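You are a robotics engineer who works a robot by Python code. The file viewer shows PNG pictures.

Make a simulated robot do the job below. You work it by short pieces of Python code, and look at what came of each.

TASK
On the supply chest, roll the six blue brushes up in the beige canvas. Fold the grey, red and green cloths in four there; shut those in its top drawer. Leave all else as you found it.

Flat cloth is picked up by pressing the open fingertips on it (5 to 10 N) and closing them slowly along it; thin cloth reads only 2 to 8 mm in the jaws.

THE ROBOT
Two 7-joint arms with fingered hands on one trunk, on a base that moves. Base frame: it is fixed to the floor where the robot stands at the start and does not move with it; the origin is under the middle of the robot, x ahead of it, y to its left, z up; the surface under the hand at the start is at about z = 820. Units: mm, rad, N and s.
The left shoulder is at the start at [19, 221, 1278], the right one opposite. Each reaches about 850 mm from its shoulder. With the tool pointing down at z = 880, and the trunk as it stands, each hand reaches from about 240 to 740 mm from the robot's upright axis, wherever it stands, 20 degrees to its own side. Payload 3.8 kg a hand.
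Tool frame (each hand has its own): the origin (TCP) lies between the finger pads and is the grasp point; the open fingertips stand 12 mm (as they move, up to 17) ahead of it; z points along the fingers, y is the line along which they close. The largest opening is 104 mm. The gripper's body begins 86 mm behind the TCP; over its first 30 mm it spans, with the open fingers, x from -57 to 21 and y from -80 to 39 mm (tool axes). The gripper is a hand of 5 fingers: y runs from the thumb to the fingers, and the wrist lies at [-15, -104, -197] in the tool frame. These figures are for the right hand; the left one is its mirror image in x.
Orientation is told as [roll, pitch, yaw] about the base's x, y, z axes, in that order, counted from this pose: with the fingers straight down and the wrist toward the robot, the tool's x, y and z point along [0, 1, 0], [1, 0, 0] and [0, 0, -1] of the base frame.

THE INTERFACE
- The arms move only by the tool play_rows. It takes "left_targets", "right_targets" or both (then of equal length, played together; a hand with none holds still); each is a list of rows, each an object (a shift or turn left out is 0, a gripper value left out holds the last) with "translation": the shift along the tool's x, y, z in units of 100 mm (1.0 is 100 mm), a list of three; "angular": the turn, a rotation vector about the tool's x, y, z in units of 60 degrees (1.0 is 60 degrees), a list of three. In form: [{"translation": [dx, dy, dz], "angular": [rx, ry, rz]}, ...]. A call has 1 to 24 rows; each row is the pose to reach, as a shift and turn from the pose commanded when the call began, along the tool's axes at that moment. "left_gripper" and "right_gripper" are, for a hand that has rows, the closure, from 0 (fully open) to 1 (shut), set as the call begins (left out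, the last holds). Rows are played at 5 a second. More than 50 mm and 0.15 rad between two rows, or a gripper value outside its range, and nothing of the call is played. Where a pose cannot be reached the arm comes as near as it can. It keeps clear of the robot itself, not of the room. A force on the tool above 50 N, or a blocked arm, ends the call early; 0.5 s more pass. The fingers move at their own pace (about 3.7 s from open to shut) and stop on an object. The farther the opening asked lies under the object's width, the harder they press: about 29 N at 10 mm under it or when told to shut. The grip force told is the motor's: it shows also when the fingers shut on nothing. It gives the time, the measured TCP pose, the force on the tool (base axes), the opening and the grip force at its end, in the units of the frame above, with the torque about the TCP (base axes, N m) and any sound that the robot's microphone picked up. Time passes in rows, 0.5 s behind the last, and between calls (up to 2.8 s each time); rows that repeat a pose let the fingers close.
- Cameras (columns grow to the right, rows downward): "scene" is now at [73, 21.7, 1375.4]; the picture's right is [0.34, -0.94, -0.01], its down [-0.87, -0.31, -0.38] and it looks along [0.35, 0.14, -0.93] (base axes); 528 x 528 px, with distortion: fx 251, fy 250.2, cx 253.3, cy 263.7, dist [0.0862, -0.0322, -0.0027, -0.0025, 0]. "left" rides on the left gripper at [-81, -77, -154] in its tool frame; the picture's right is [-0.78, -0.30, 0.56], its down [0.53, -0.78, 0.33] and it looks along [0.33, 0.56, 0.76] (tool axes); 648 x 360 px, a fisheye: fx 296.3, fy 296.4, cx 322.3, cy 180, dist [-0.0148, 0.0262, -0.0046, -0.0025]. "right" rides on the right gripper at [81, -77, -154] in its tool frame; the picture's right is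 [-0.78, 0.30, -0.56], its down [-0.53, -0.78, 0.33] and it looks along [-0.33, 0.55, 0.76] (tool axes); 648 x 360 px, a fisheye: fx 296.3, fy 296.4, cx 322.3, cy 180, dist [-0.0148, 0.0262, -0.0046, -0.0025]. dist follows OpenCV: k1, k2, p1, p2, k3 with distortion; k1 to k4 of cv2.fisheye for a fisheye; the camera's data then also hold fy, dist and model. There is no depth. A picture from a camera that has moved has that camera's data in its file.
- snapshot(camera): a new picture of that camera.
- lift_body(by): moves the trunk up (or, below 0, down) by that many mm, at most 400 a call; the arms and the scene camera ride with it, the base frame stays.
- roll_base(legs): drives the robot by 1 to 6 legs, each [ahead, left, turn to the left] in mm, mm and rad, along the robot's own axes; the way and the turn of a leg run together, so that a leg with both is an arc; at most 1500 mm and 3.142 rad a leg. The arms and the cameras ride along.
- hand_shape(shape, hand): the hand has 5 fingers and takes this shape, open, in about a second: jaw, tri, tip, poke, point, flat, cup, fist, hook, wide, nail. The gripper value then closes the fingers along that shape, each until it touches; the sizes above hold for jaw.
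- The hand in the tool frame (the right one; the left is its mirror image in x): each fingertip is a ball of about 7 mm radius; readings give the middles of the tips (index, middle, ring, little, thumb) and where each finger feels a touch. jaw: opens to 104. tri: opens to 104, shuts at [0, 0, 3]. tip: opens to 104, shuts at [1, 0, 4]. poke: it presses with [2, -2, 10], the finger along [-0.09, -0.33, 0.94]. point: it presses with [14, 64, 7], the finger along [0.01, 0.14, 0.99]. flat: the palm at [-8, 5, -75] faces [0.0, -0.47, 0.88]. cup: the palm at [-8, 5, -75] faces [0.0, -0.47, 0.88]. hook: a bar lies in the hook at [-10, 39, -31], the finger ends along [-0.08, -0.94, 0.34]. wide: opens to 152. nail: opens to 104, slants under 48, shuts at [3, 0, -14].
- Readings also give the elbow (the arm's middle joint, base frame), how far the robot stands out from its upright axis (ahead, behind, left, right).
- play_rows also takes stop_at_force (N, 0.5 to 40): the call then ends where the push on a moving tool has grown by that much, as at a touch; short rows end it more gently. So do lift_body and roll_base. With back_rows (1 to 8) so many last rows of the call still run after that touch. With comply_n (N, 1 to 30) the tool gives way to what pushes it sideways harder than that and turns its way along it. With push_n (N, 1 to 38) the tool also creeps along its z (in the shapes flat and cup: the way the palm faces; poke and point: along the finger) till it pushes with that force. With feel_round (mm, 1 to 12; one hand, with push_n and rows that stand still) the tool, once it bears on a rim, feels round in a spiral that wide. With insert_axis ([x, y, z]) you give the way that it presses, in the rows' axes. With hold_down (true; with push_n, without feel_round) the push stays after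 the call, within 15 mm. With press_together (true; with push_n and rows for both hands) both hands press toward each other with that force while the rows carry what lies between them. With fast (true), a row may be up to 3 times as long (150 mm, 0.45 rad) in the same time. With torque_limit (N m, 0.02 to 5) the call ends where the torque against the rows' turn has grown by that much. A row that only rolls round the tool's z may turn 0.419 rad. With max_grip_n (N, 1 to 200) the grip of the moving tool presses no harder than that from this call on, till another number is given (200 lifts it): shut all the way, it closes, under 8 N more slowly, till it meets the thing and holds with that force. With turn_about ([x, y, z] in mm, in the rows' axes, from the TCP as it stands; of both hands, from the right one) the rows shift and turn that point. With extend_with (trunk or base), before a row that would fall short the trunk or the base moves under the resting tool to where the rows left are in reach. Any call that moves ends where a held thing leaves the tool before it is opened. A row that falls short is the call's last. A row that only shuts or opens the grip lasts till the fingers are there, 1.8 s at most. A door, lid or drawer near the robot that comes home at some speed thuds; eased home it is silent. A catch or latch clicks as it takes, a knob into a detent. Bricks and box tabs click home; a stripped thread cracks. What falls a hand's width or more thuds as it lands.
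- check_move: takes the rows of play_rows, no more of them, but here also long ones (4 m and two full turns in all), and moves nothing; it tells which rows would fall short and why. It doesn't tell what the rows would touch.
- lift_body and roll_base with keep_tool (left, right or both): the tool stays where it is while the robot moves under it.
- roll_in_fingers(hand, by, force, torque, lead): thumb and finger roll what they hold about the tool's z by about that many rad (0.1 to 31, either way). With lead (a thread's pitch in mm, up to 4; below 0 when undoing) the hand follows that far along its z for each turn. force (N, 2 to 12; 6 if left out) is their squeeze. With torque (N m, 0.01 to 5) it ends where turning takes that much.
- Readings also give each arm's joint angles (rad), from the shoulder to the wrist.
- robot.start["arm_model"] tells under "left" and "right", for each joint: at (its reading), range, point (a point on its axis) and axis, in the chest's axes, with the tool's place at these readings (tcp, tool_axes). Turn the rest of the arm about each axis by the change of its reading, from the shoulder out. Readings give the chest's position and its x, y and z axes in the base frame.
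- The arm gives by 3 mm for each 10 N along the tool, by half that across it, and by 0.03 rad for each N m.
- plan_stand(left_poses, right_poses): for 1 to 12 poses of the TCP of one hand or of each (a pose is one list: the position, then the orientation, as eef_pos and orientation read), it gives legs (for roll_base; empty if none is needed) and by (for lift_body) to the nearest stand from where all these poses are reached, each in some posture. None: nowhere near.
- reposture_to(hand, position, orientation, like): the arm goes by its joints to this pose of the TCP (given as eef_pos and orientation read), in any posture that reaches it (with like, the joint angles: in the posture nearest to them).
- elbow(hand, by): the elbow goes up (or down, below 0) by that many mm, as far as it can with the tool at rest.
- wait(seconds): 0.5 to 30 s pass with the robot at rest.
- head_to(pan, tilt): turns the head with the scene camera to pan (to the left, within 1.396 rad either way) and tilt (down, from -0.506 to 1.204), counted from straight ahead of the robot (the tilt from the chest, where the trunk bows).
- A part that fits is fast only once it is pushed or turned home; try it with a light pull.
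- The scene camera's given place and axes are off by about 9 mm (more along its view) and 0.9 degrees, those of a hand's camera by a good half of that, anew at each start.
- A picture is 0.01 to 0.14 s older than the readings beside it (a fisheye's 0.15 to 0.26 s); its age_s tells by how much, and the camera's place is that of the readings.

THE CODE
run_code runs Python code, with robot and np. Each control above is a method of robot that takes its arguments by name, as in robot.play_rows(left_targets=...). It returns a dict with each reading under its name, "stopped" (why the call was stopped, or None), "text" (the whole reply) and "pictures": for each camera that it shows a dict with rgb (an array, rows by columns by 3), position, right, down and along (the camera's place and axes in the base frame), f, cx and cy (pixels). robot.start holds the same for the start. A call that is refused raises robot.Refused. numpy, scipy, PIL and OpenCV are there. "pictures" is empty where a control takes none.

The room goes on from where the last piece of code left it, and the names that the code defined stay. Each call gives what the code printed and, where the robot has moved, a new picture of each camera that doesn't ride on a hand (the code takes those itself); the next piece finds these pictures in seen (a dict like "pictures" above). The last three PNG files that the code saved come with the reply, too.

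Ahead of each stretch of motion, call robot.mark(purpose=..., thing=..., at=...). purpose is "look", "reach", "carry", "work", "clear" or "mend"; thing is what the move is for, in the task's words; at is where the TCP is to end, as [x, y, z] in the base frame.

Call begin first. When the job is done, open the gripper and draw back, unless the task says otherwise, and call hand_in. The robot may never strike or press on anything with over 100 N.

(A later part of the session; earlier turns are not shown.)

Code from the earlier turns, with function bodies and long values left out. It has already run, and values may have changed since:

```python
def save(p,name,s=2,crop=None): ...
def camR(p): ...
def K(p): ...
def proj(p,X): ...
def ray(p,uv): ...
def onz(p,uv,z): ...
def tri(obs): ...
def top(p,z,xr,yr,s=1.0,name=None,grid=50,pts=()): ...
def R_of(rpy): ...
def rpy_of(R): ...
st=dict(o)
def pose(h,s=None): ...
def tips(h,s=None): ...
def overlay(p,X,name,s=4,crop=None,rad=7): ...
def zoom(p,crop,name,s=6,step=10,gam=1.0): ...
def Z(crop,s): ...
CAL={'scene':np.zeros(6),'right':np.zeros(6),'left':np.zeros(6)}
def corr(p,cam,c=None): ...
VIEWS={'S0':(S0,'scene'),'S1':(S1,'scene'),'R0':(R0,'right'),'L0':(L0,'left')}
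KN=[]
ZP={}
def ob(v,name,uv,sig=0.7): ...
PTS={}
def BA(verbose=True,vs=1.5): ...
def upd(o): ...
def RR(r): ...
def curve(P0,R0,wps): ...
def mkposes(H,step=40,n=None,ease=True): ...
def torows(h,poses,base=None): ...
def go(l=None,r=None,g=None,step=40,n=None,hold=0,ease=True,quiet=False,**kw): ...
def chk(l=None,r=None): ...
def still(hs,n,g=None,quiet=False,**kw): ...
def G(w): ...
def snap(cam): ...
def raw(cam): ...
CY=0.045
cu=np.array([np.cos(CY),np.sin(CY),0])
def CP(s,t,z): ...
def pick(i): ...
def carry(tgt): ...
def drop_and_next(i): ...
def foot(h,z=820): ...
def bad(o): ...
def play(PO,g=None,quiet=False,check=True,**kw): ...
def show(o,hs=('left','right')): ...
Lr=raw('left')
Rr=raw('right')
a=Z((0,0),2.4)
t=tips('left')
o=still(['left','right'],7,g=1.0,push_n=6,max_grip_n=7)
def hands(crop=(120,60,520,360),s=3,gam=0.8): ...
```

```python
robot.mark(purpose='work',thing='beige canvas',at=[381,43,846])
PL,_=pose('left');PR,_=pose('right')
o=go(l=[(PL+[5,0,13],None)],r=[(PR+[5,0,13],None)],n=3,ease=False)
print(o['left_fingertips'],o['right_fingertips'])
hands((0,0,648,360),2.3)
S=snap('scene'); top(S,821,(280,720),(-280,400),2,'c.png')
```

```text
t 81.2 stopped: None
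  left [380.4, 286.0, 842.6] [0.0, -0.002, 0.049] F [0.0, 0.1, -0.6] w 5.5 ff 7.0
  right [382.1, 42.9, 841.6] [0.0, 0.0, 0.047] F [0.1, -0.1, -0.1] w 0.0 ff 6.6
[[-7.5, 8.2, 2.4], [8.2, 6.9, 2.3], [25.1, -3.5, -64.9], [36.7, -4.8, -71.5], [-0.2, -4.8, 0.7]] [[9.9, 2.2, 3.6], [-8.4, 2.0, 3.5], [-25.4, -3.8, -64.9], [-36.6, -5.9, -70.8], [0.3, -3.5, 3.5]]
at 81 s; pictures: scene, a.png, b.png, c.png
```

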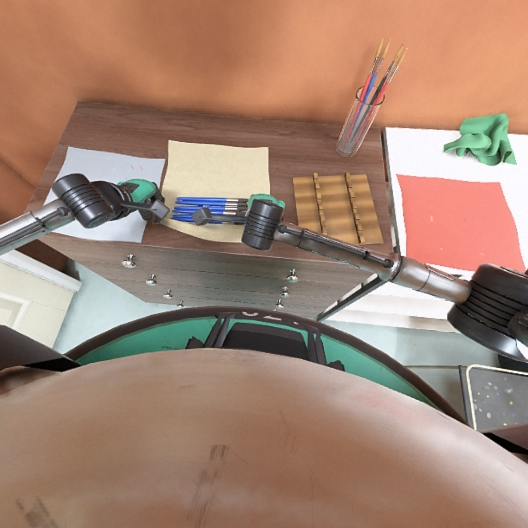

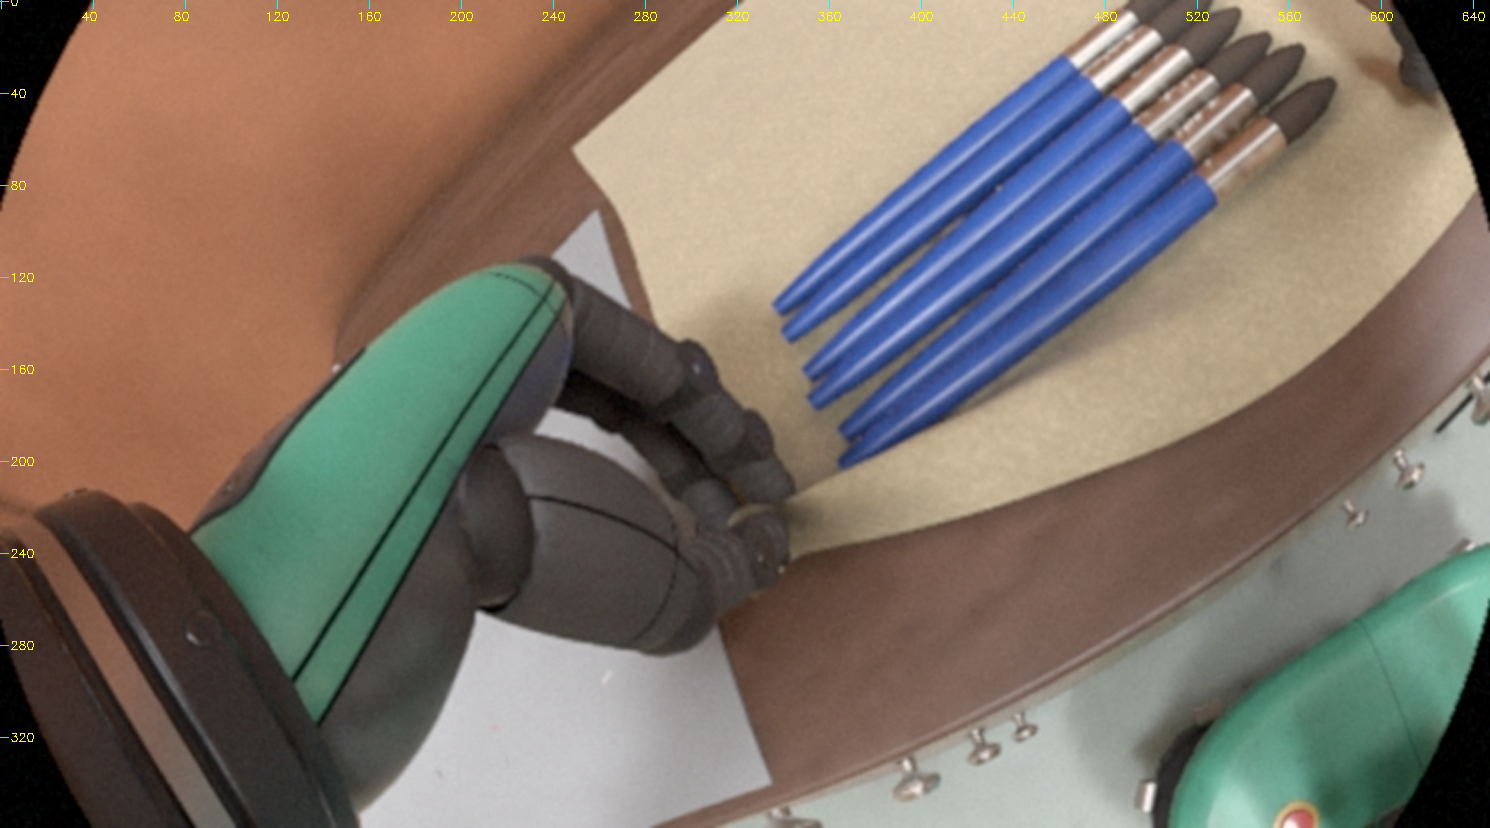

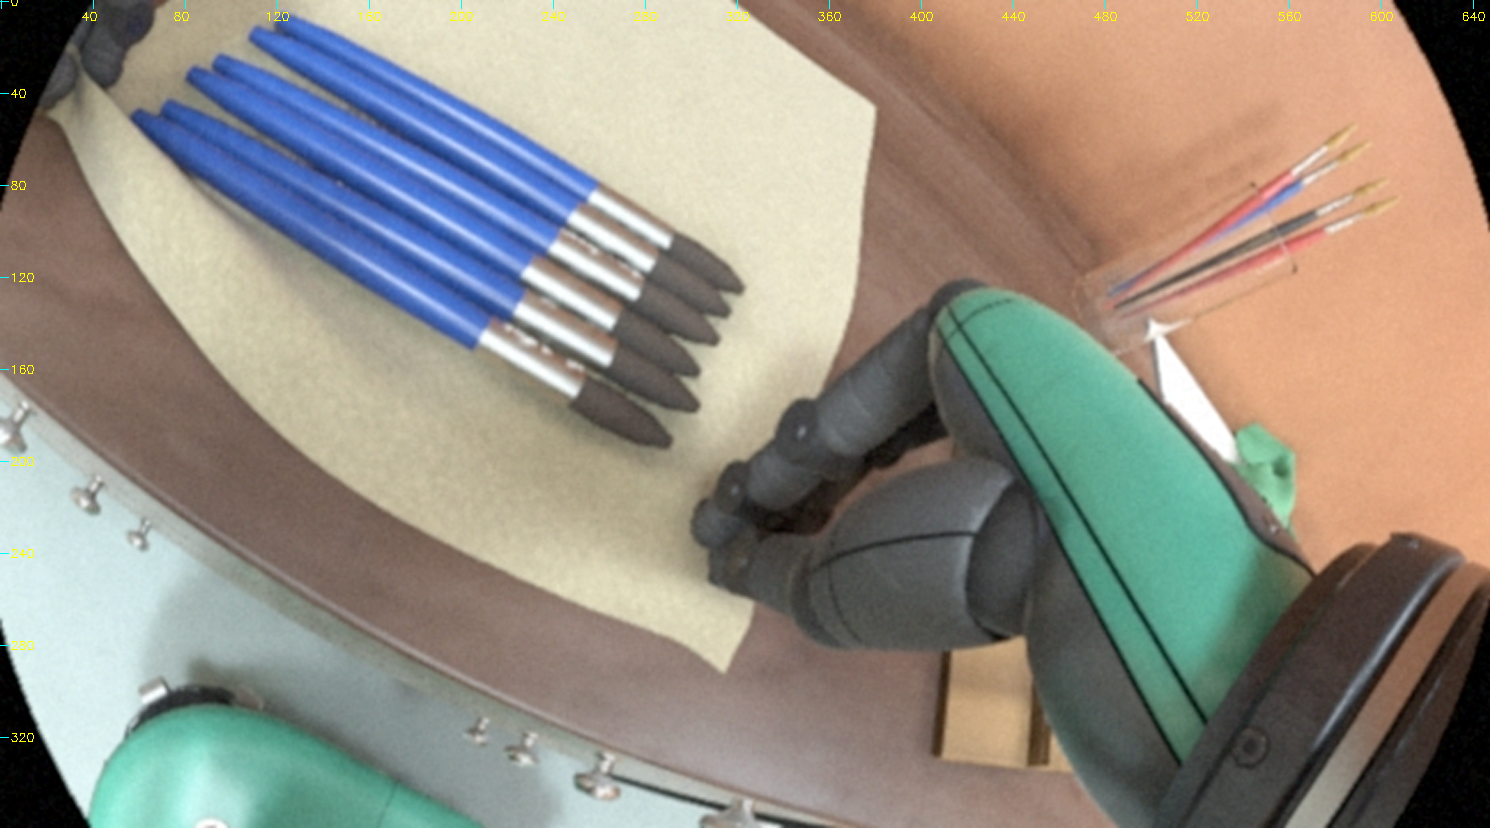

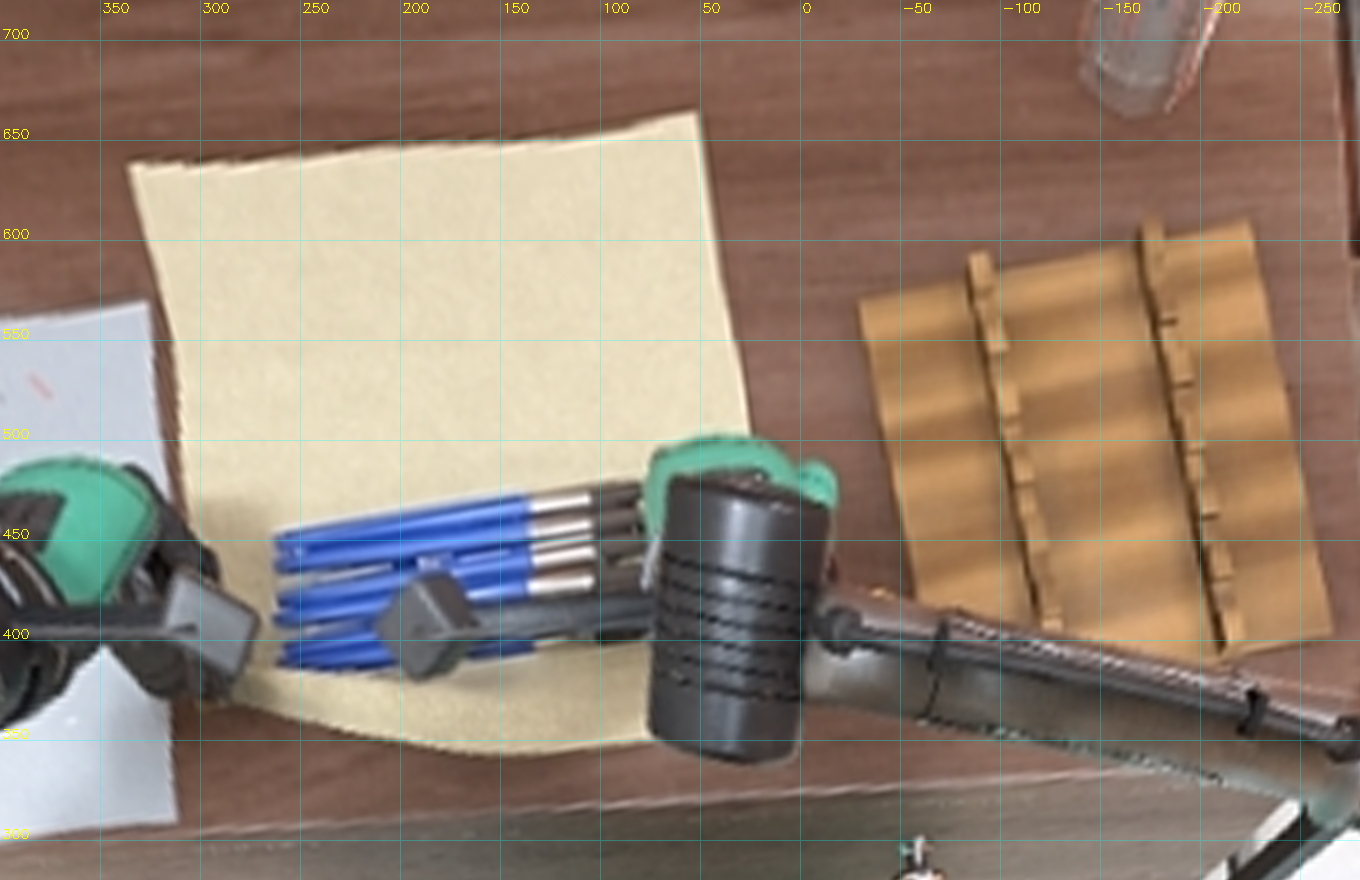

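```python
Rr=snap('right'); a=Z((0,0),2.3)
print(onz(Rr,[a(600,610),a(680,643),a(725,671),a(752,605),a(830,375),a(670,443)],820))
robot.mark(purpose='mend',thing='beige canvas',at=[382,42,831])
o=go(r=[([382.5,42,841],[0,0.08,CY]),([382.5,42,834],None)],n=5,ease=False,g=G(30))
o=still(['right'],4,push_n=7); print(o['right_fingertips'])
zoom(raw('right'),(200,120,440,330),'a.png',5,40,0.7)
```

```text
[[351.941  64.89  820.   ]
 [355.111  39.421 820.   ]
 [354.137  22.608 820.   ]
 [376.831  21.842 820.   ]
 [472.734  23.131 820.   ]
 [407.744  67.615 820.   ]]
t 82.8 stopped: None
  right [382.7, 41.5, 833.6] [-0.003, 0.082, 0.042] F [0.1, -0.1, 0.1] w 30.2 ff 0.0
t 84.3 stopped: None
  right [383.5, 41.8, 832.8] [0.0, 0.072, 0.04] F [0.1, -2.2, 9.3] w 28.8 ff 0.0
  * right_mean force [0.48, -0.93, 6.25]
[[9.3, 21.1, 4.3], [-9.4, 21.0, 4.3], [-25.2, -7.2, -55.6], [-35.9, -7.3, -62.4], [1.2, -23.2, 3.2]]
at 84 s; pictures: scene, a.png
```

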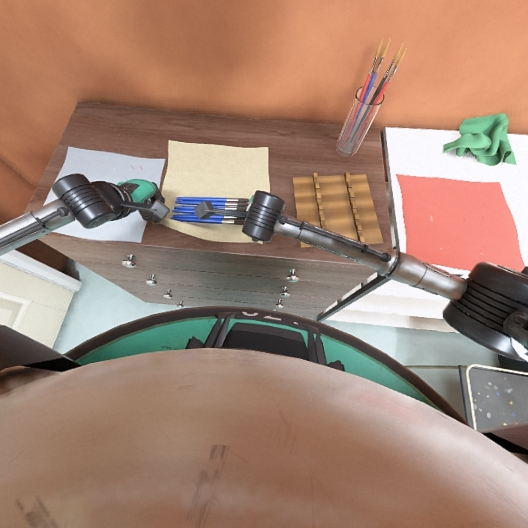

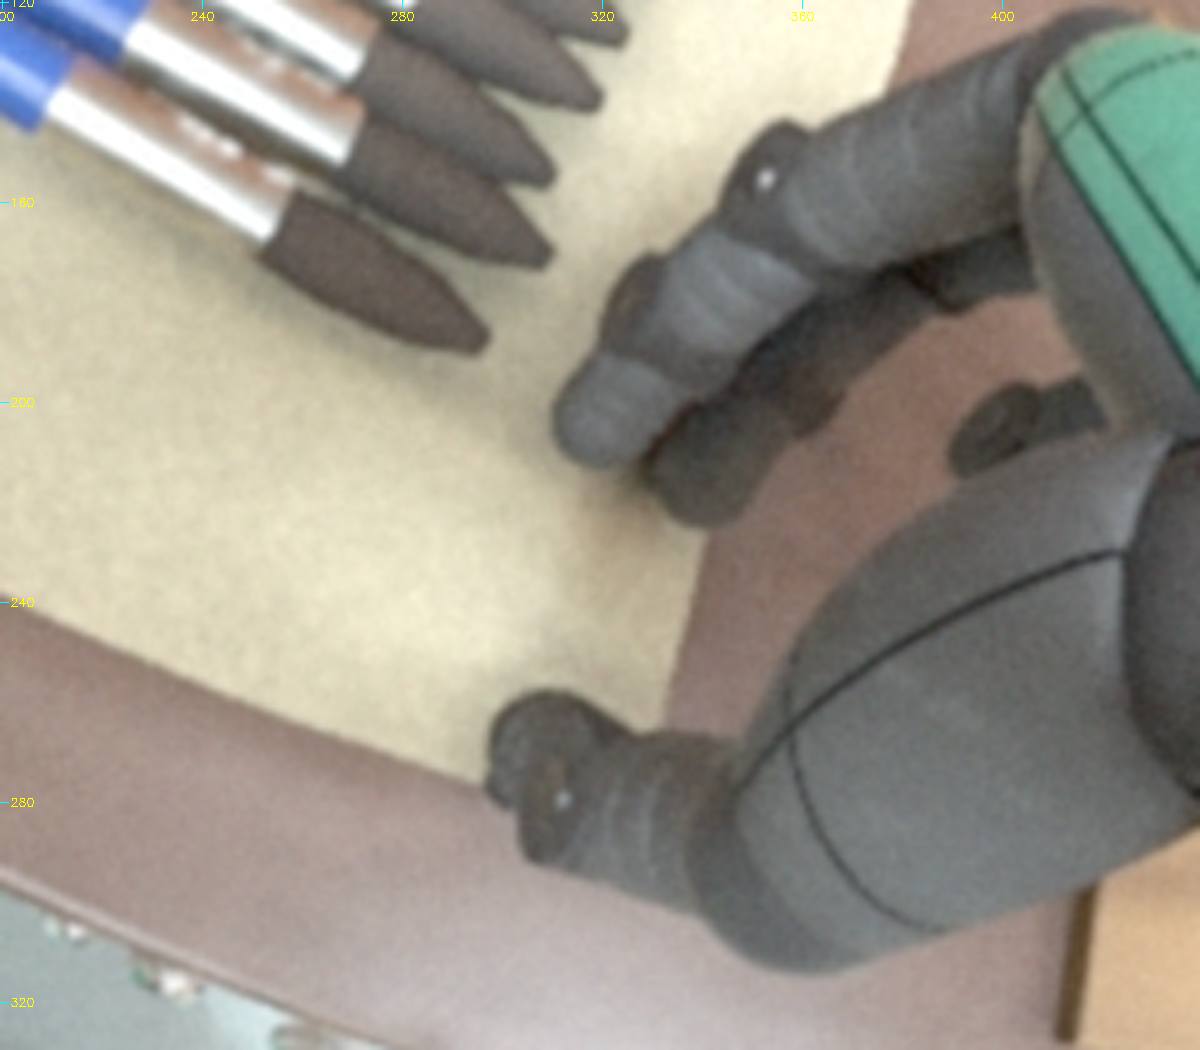

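```python
P,R=pose('right')
o=play({'right':[(P,R_of([0,0.035,CY]))]*3},push_n=8)
o=still(['right'],7,g=1.0,push_n=8,max_grip_n=7); print(o['right_fingertips'])
zoom(raw('right'),(200,120,440,330),'a.png',5,40,0.7)
```

```text
t 85.6 stopped: None
  right [382.8, 42.5, 832.3] [0.005, 0.031, 0.047] F [0.1, -1.3, 6.7] w 30.4 ff 0.0
  * right_mean force [-0.1, -1.15, 6.18]
t 89.2 stopped: None
  right [383.0, 42.6, 832.3] [0.0, 0.035, 0.049] F [1.1, 0.0, 8.0] w 0.0 ff 7.0
  * right_mean force [1.23, -0.05, 8.09]
[[7.8, 1.2, 4.1], [-9.7, 1.4, 5.0], [-24.6, -4.7, -64.6], [-37.4, -5.1, -70.5], [0.0, -6.6, 3.9]]
at 89 s; pictures: scene, a.png
```

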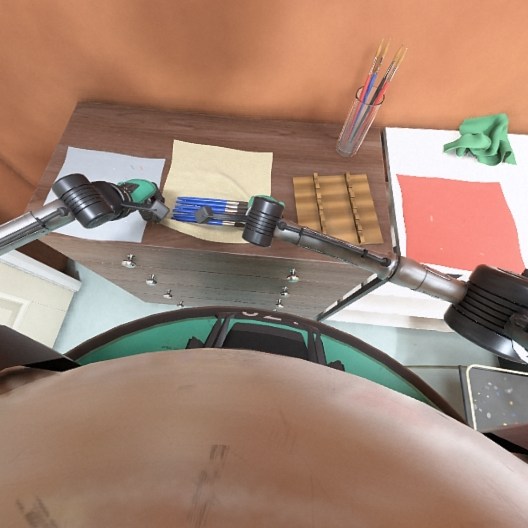

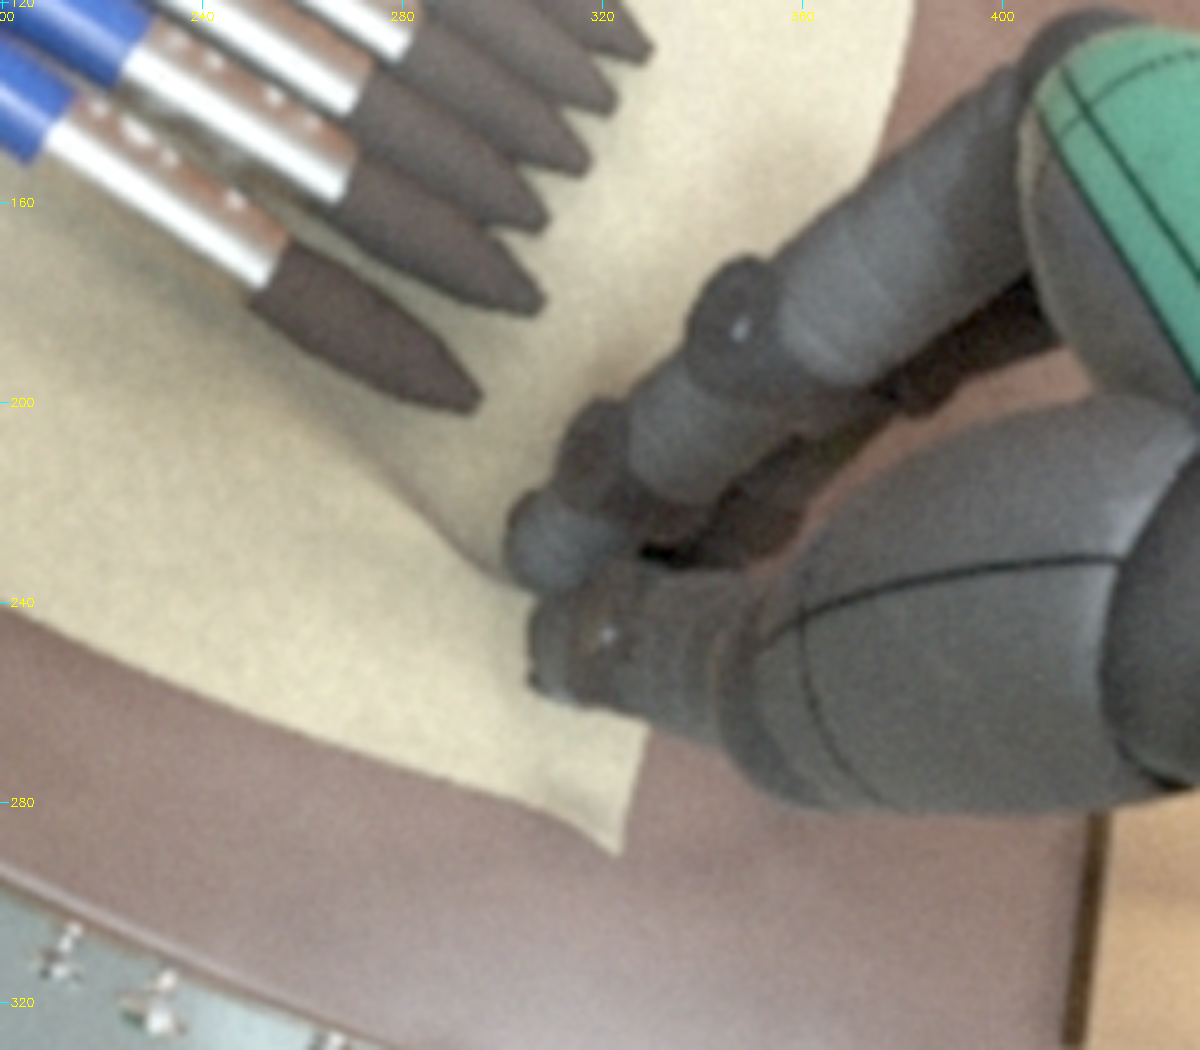

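```python
print('torque pressed',st['right_torque'],st['right_force'])
robot.mark(purpose='mend',thing='beige canvas',at=[384,42,831])
P,R=pose('right')
o=go(r=[(P+[0,0,14],[0,0.018,CY])],n=2,ease=False); print(o['right_torque'],o['right_fingertips'])
Rr=snap('right'); top(Rr,820,(320,520),(-30,200),4,'a.png',grid=25)
zoom(raw('right'),(200,120,440,330),'b.png',5,40,0.7)
```

```text
torque pressed [-0.01, -0.01, 0.03] [1.1, 0.0, 8.0]
t 90.2 stopped: None
  right [381.4, 41.6, 842.3] [0.0, 0.024, 0.044] F [0.3, 0.0, -0.4] w 0.0 ff 7.4
[0.05, -0.01, 0.01] [[7.8, 1.2, 4.1], [-9.7, 1.4, 5.0], [-25.2, -3.8, -65.5], [-37.4, -5.1, -70.5], [0.0, -6.6, 3.9]]
at 90 s; pictures: scene, a.png, b.png
```

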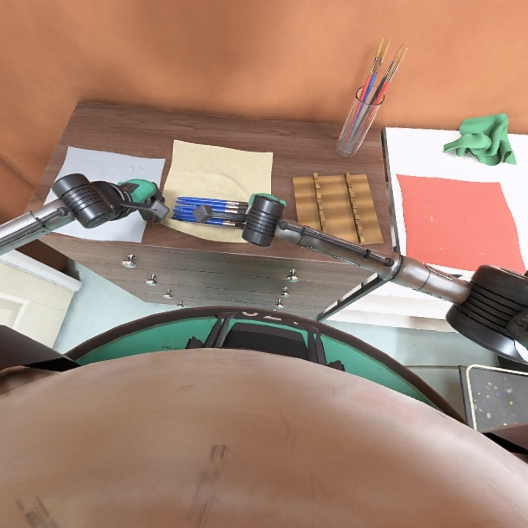

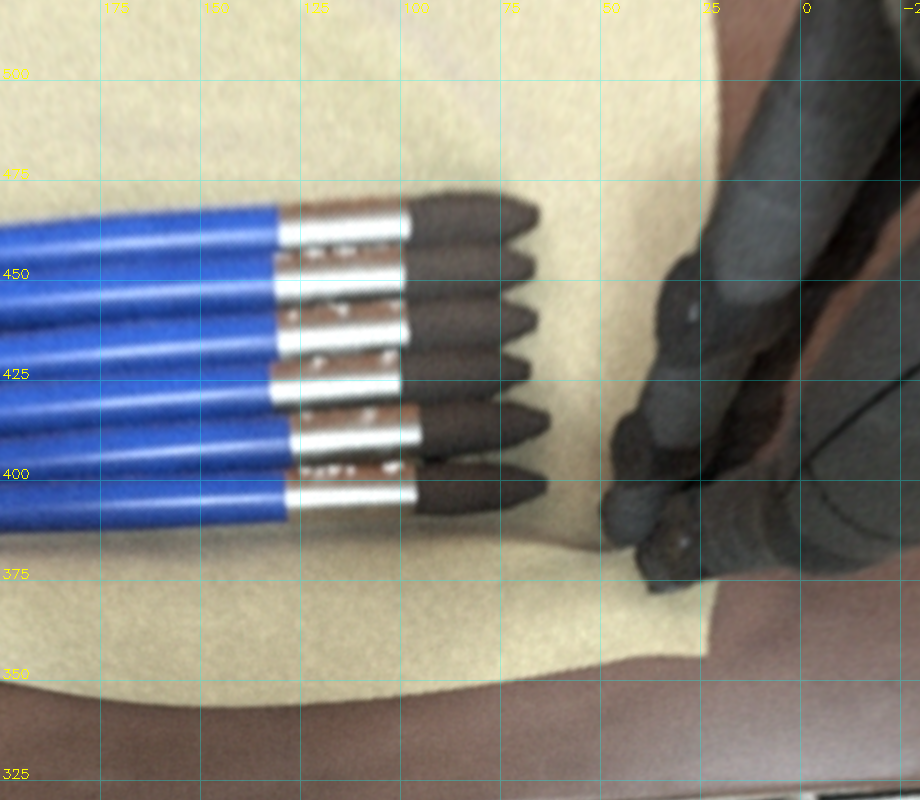

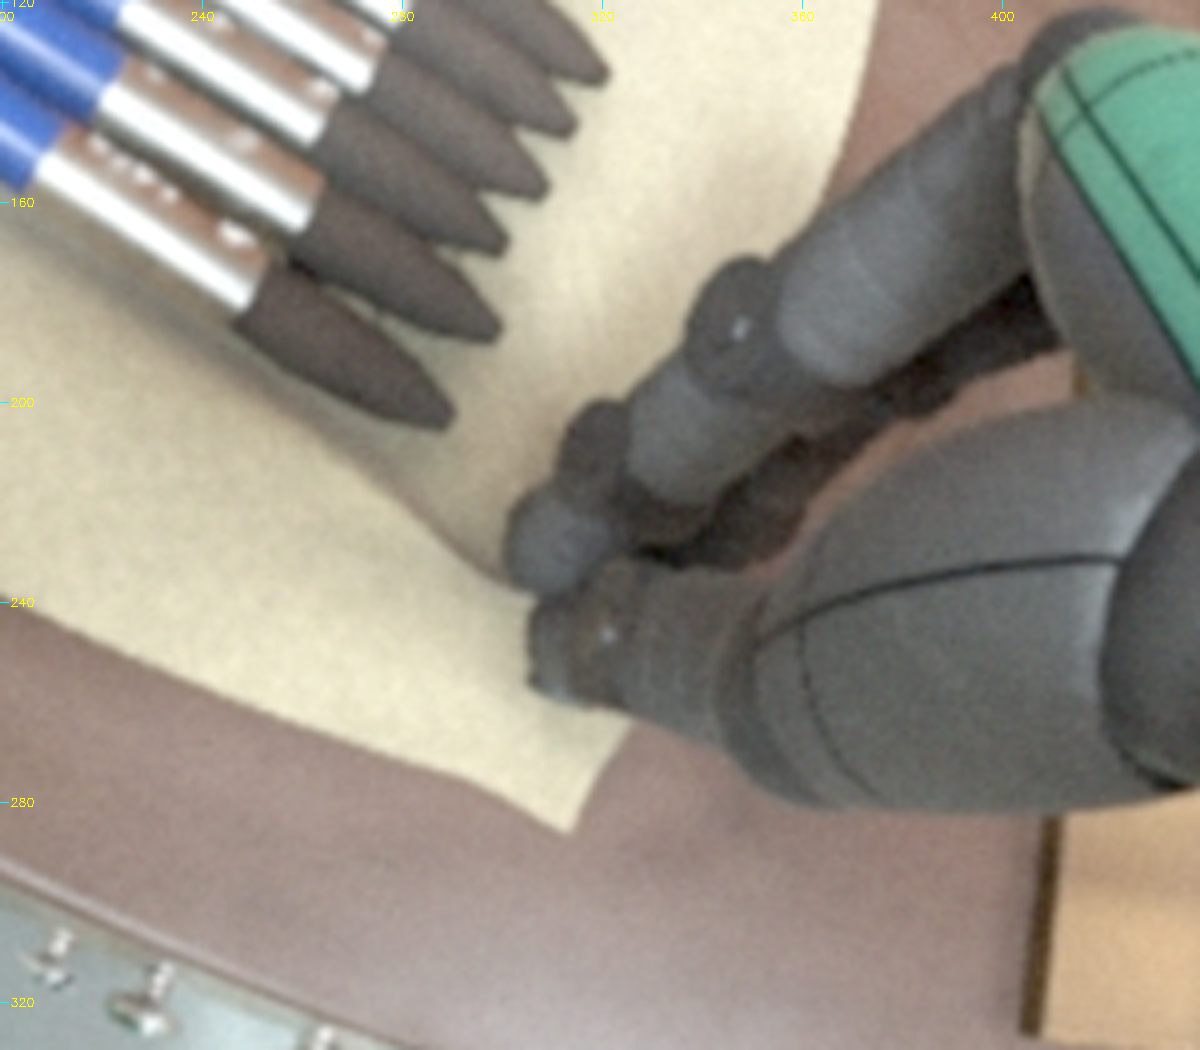

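```python
robot.mark(purpose='work',thing='beige canvas',at=[409,43,860])
PL,_=pose('left');PR,_=pose('right'); PL0,PR0=PL.copy(),PR.copy()
o=go(l=[(PL+26*cu+[0,0,20],[0,0.15,CY])],r=[(PR+26*cu+[0,0,20],[0,0.15,CY])],n=6,ease=False,g=1.0,max_grip_n=14)
print(o['left_fingertips'],o['right_fingertips'])
hands((0,0,648,360),2.3)
S=snap('scene'); top(S,821,(280,720),(-280,400),2,'c.png')
```

```text
t 91.9 stopped: None
  left [406.3, 287.2, 862.0] [0.002, 0.15, 0.045] F [-0.3, 0.0, -0.5] w 2.0 ff 14.2
  right [407.5, 43.3, 862.2] [0.002, 0.154, 0.044] F [0.2, -0.1, 0.1] w 0.0 ff 2.3
[[-9.2, 6.9, 4.1], [9.2, 5.6, 2.9], [25.1, -3.5, -64.9], [36.7, -4.8, -71.5], [-0.2, -4.8, 0.7]] [[9.5, 3.2, 4.4], [-10.5, -1.9, 2.4], [-24.7, -6.3, -60.2], [-36.1, -7.4, -65.0], [0.2, -0.5, 0.9]]
at 92 s; pictures: scene, a.png, b.png, c.png
```

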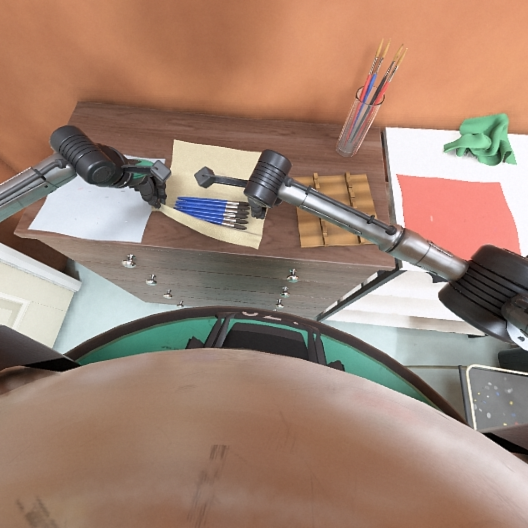

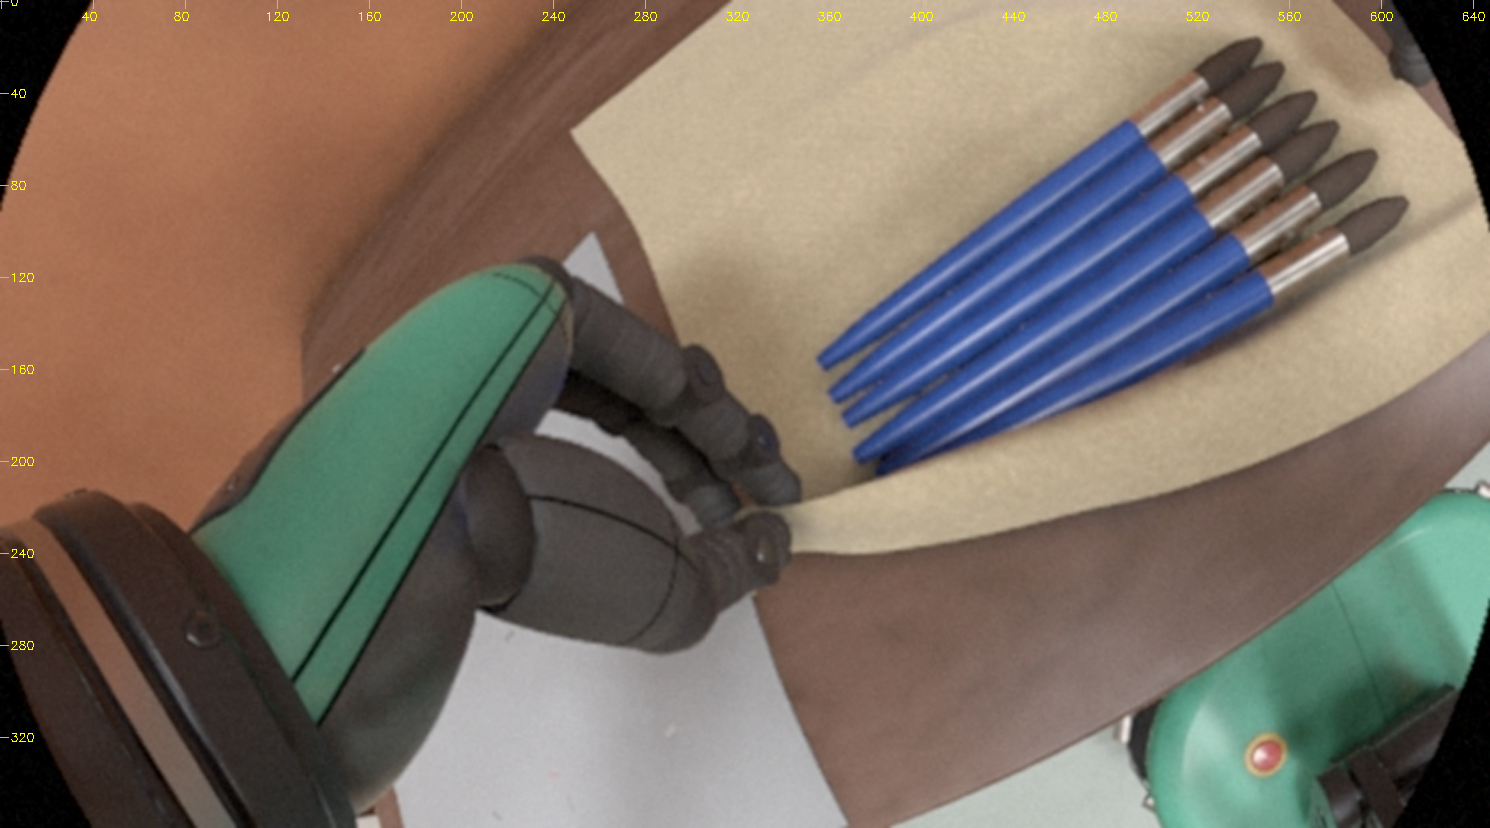

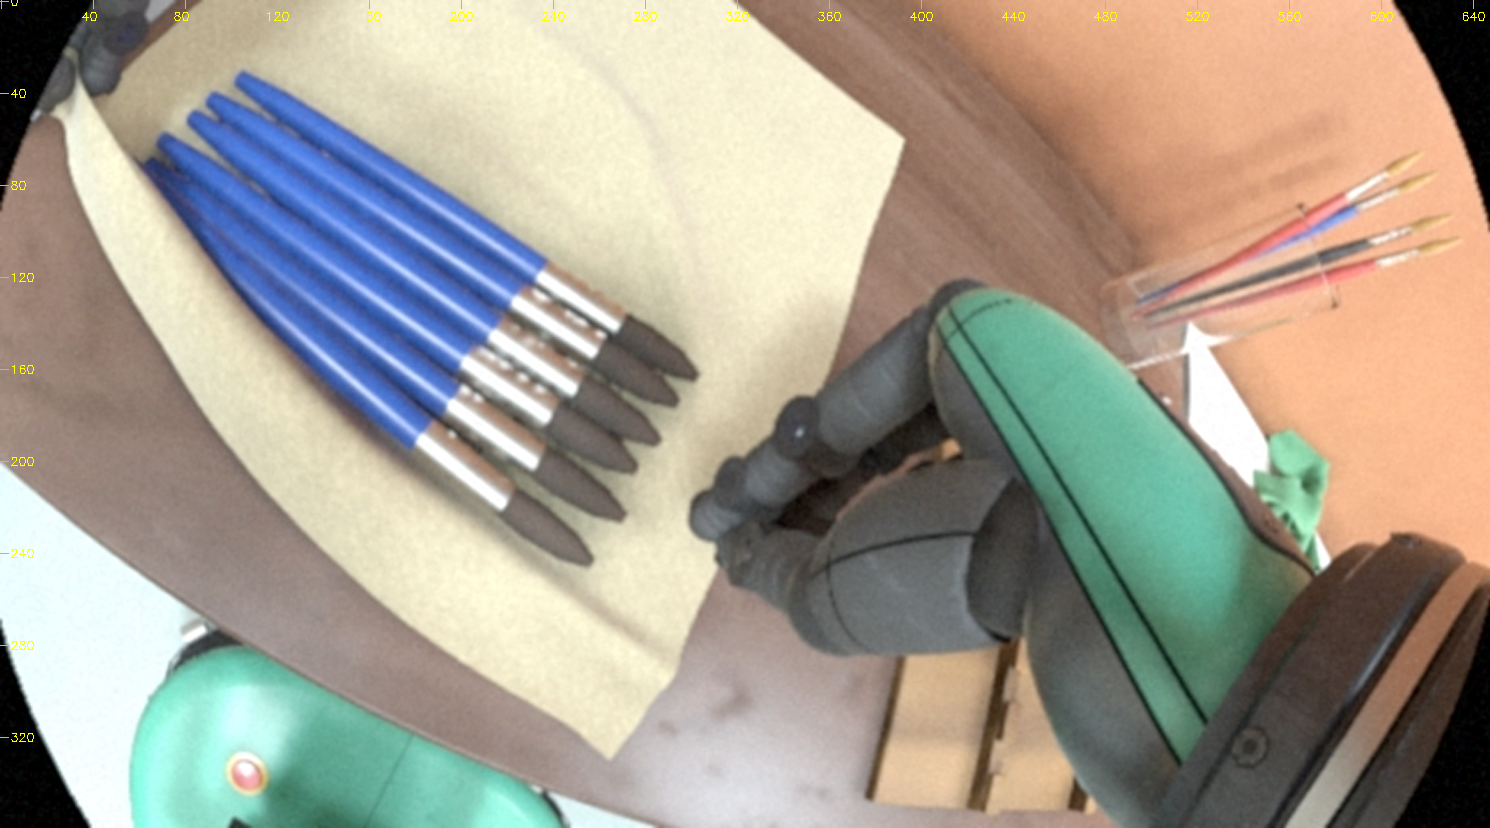

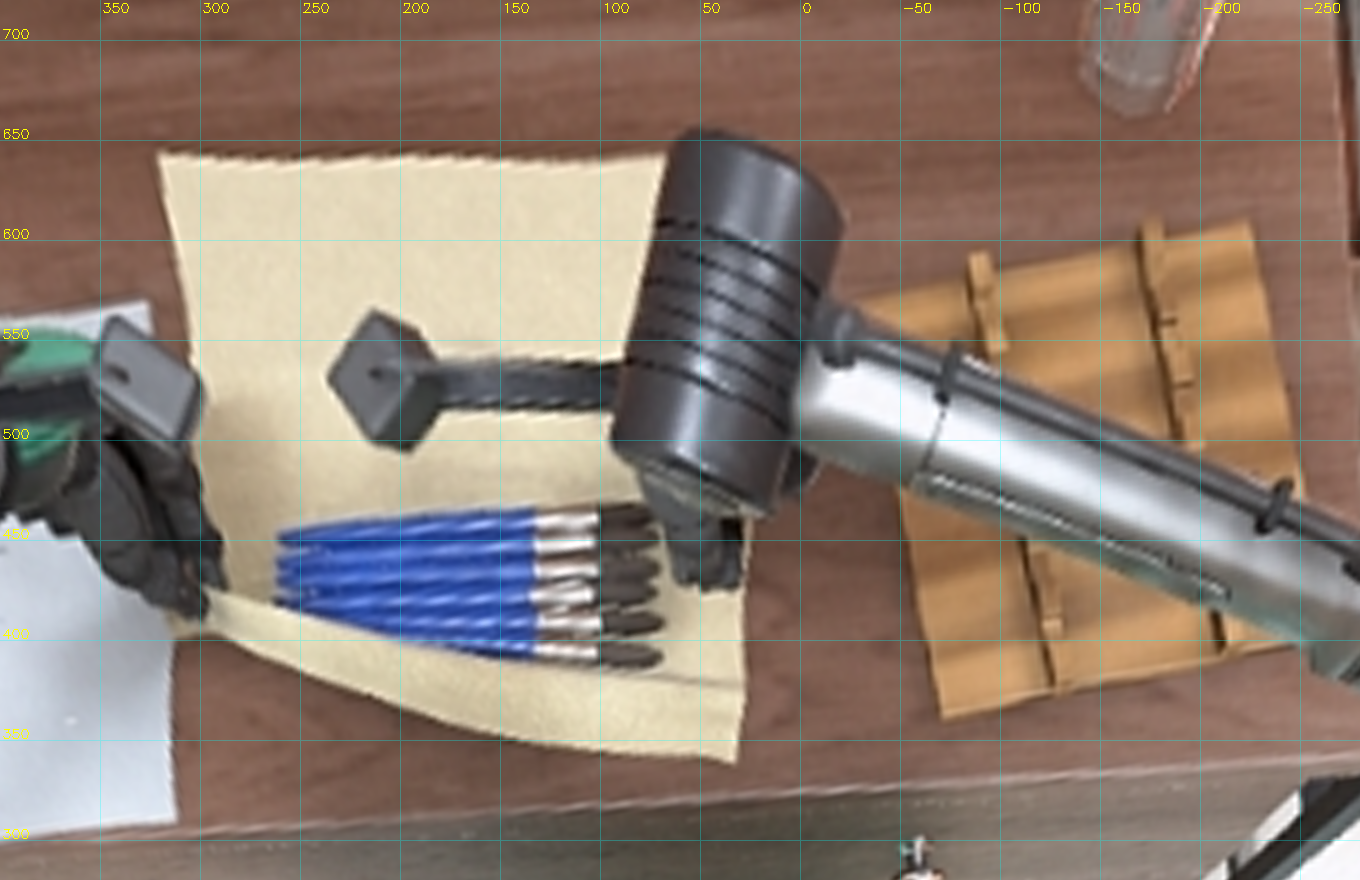

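```python
Rr=snap('right'); a=Z((0,0),2.3)
print(onz(Rr,[a(500,692),a(570,735),a(610,758),a(672,680),a(715,577),a(592,563)],820))
robot.mark(purpose='mend',thing='beige canvas',at=[373,48,831])
o=upd(robot.hand_shape(shape='jaw',hand='right'))
o=go(r=[([380,48,858],[0,0.015,0.0]),([373,48,843],None)],n=10,ease=False,g=G(40),max_grip_n=7)
print(o['right_fingertips'],o['right_torque'])
overlay(snap('right'),np.r_[tips('right'),foot('right')],'b.png',2.4,rad=3)
```

```text
[[340.502  72.692 820.   ]
 [338.539  47.431 820.   ]
 [337.323  32.318 820.   ]
 [368.973  25.109 820.   ]
 [406.176  27.349 820.   ]
 [388.895  66.573 820.   ]]
t 95.5 stopped: None
  right [373.4, 47.5, 843.0] [-0.005, 0.014, 0.0] F [0.2, -0.2, -0.2] w 39.8 ff 0.0
[[6.9, 26.4, 4.1], [-11.0, 26.9, 4.1], [-27.3, 28.5, -0.3], [-42.8, 30.3, -12.2], [0.4, -27.2, 2.8]] [0.03, 0.0, 0.03]
at 96 s; pictures: scene, b.png
```

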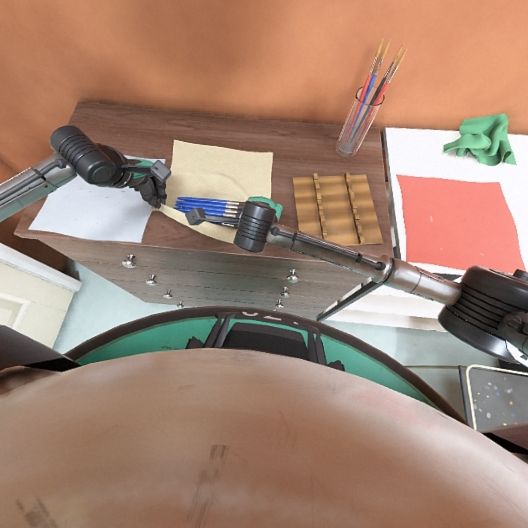

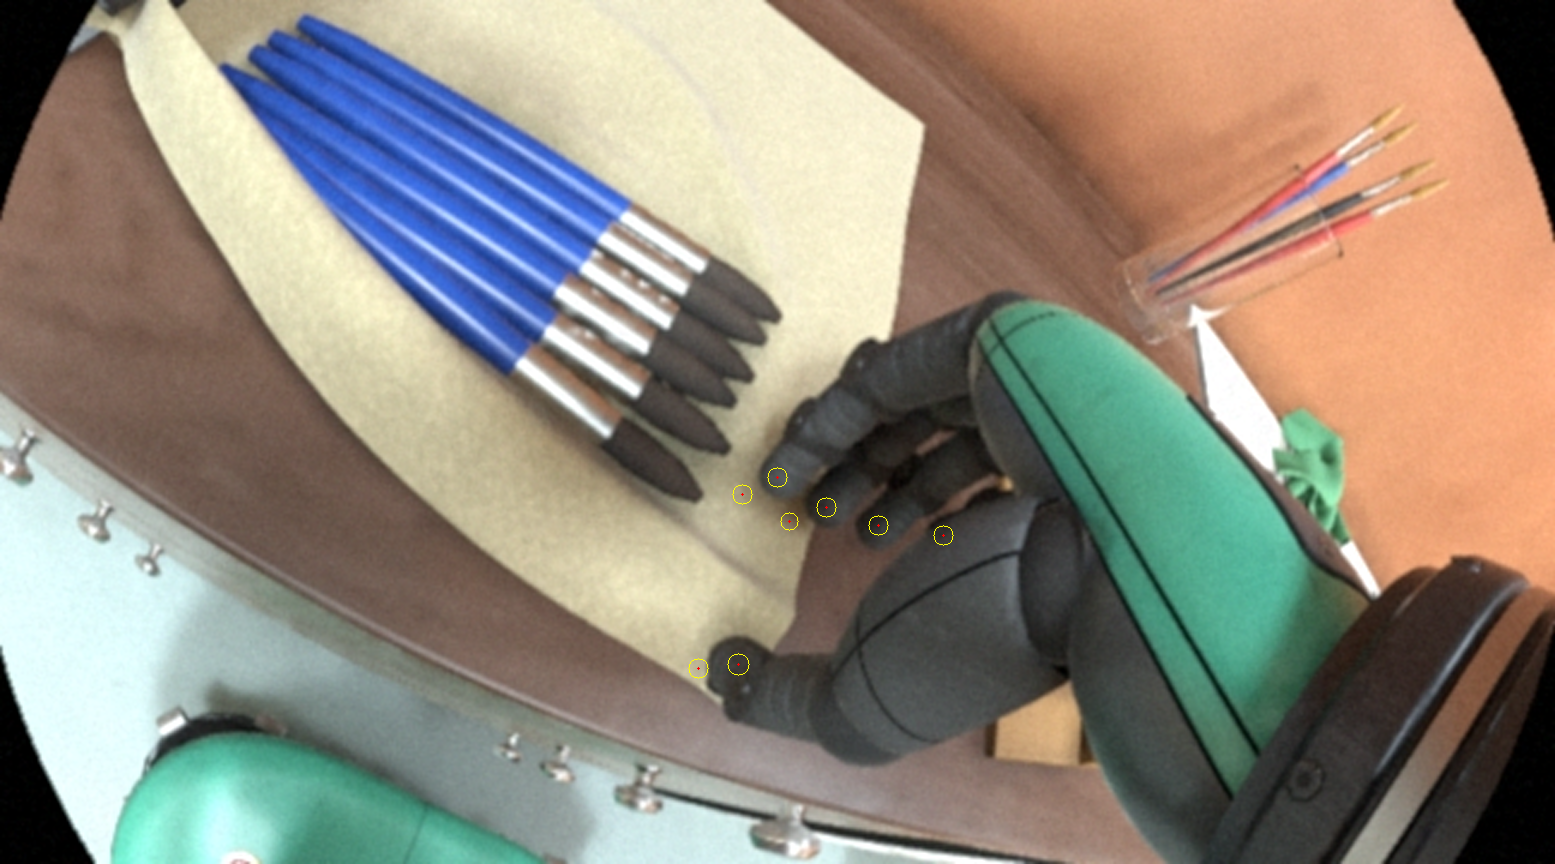

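```python
T0=np.array(st['right_torque'])
o=go(r=[([374.5,47.5,834],[0,0.015,0])],n=2,ease=False,quiet=True)
o=still(['right'],4,push_n=8); T=np.array(o['right_torque'])-T0; F=o['right_force']
print(T,'cop x',-T[1]/F[2]*1000,'cop y',T[0]/F[2]*1000,o['right_fingertips'])
```

```text
t 97.3 stopped: None
  right [375.6, 47.5, 831.9] [0.005, 0.011, 0.0] F [0.3, -1.8, 8.7] w 40.0 ff 0.0
  * right_mean force [0.23, -1.17, 5.38]
[-0.01 -0.02 -0.02] cop x 2.298850574712644 cop y -1.1494252873563218 [[6.9, 26.4, 4.1], [-11.0, 26.9, 4.1], [-27.3, 28.5, -0.3], [-42.8, 30.3, -12.2], [0.4, -27.2, 2.8]]
at 97 s; pictures: scene
```

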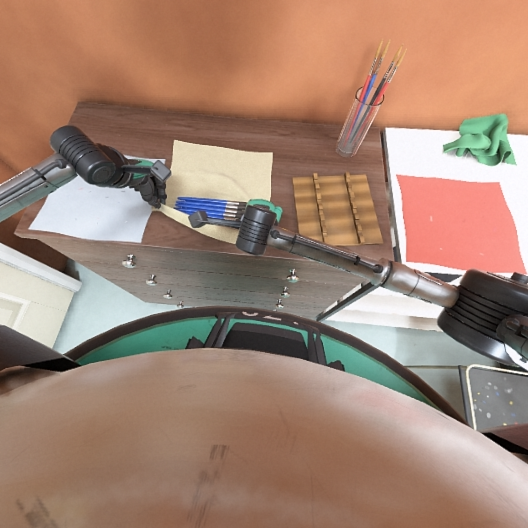

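```python
o=still(['right'],7,g=1.0,push_n=8,max_grip_n=7); print(o['right_fingertips'])
zoom(raw('right'),(200,120,440,330),'a.png',5,40,0.7)
```

```text
t 100.7 stopped: None
  right [374.2, 48.5, 832.3] [0.007, 0.014, 0.002] F [-1.0, 0.2, 8.0] w 0.0 ff 6.4
  * right_mean force [-0.93, 0.3, 7.74]
[[6.9, 3.8, 5.4], [-11.7, 3.6, 3.4], [-27.9, 0.2, 1.6], [-42.8, 1.7, -12.2], [-1.1, -7.7, 4.3]]
at 101 s; pictures: scene, a.png
```

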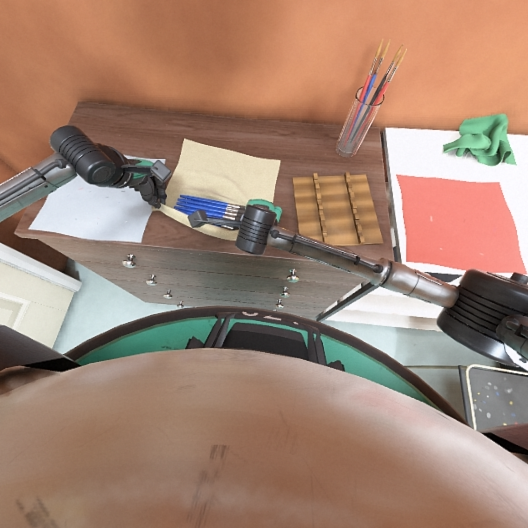

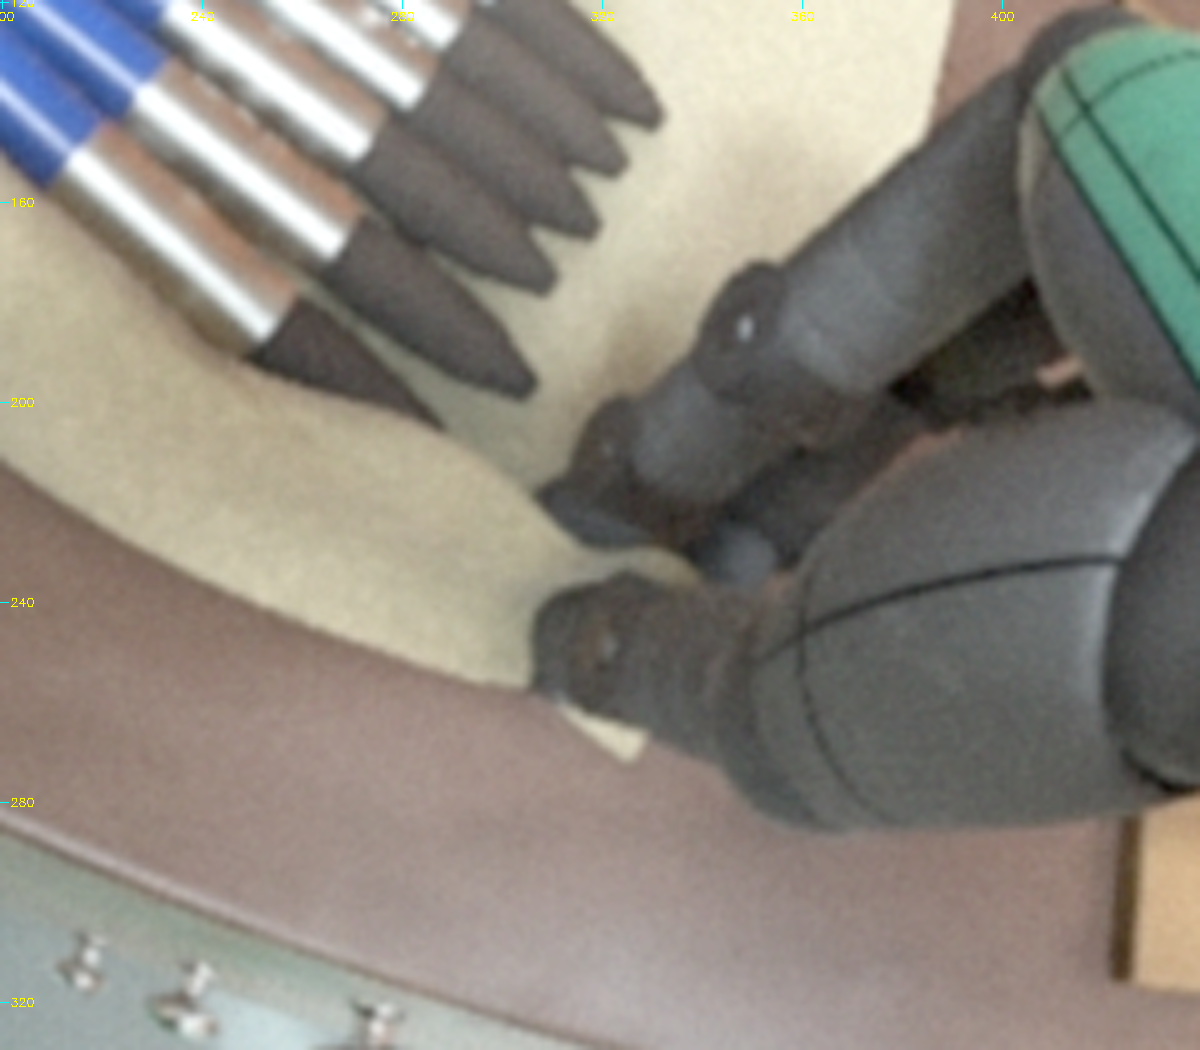

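```python
robot.mark(purpose='work',thing='beige canvas',at=[412,46,862])
o=go(r=[([386,47.5,843],[0,0.05,0.01]),([414,45,862],[0,0.15,0.03])],n=7,ease=False)
print(o['left_fingertips'],o['right_fingertips'])
hands((0,0,648,360),2.3)
S=snap('scene'); top(S,821,(280,720),(-280,400),2,'c.png')
```

```text
t 102.4 stopped: None
  right [414.6, 43.9, 857.7] [-0.007, 0.152, 0.026] F [0.1, 0.0, -0.1] w 0.0 ff 7.2
[[-9.2, 6.9, 4.1], [9.2, 5.6, 2.9], [25.1, -3.5, -64.9], [36.7, -4.8, -71.5], [-0.2, -4.8, 0.7]] [[6.9, 3.8, 5.4], [-11.7, 4.8, 4.0], [-27.9, 0.2, 1.6], [-42.8, 1.7, -12.2], [-0.9, -6.6, 3.4]]
at 103 s; pictures: scene, a.png, b.png, c.png
```

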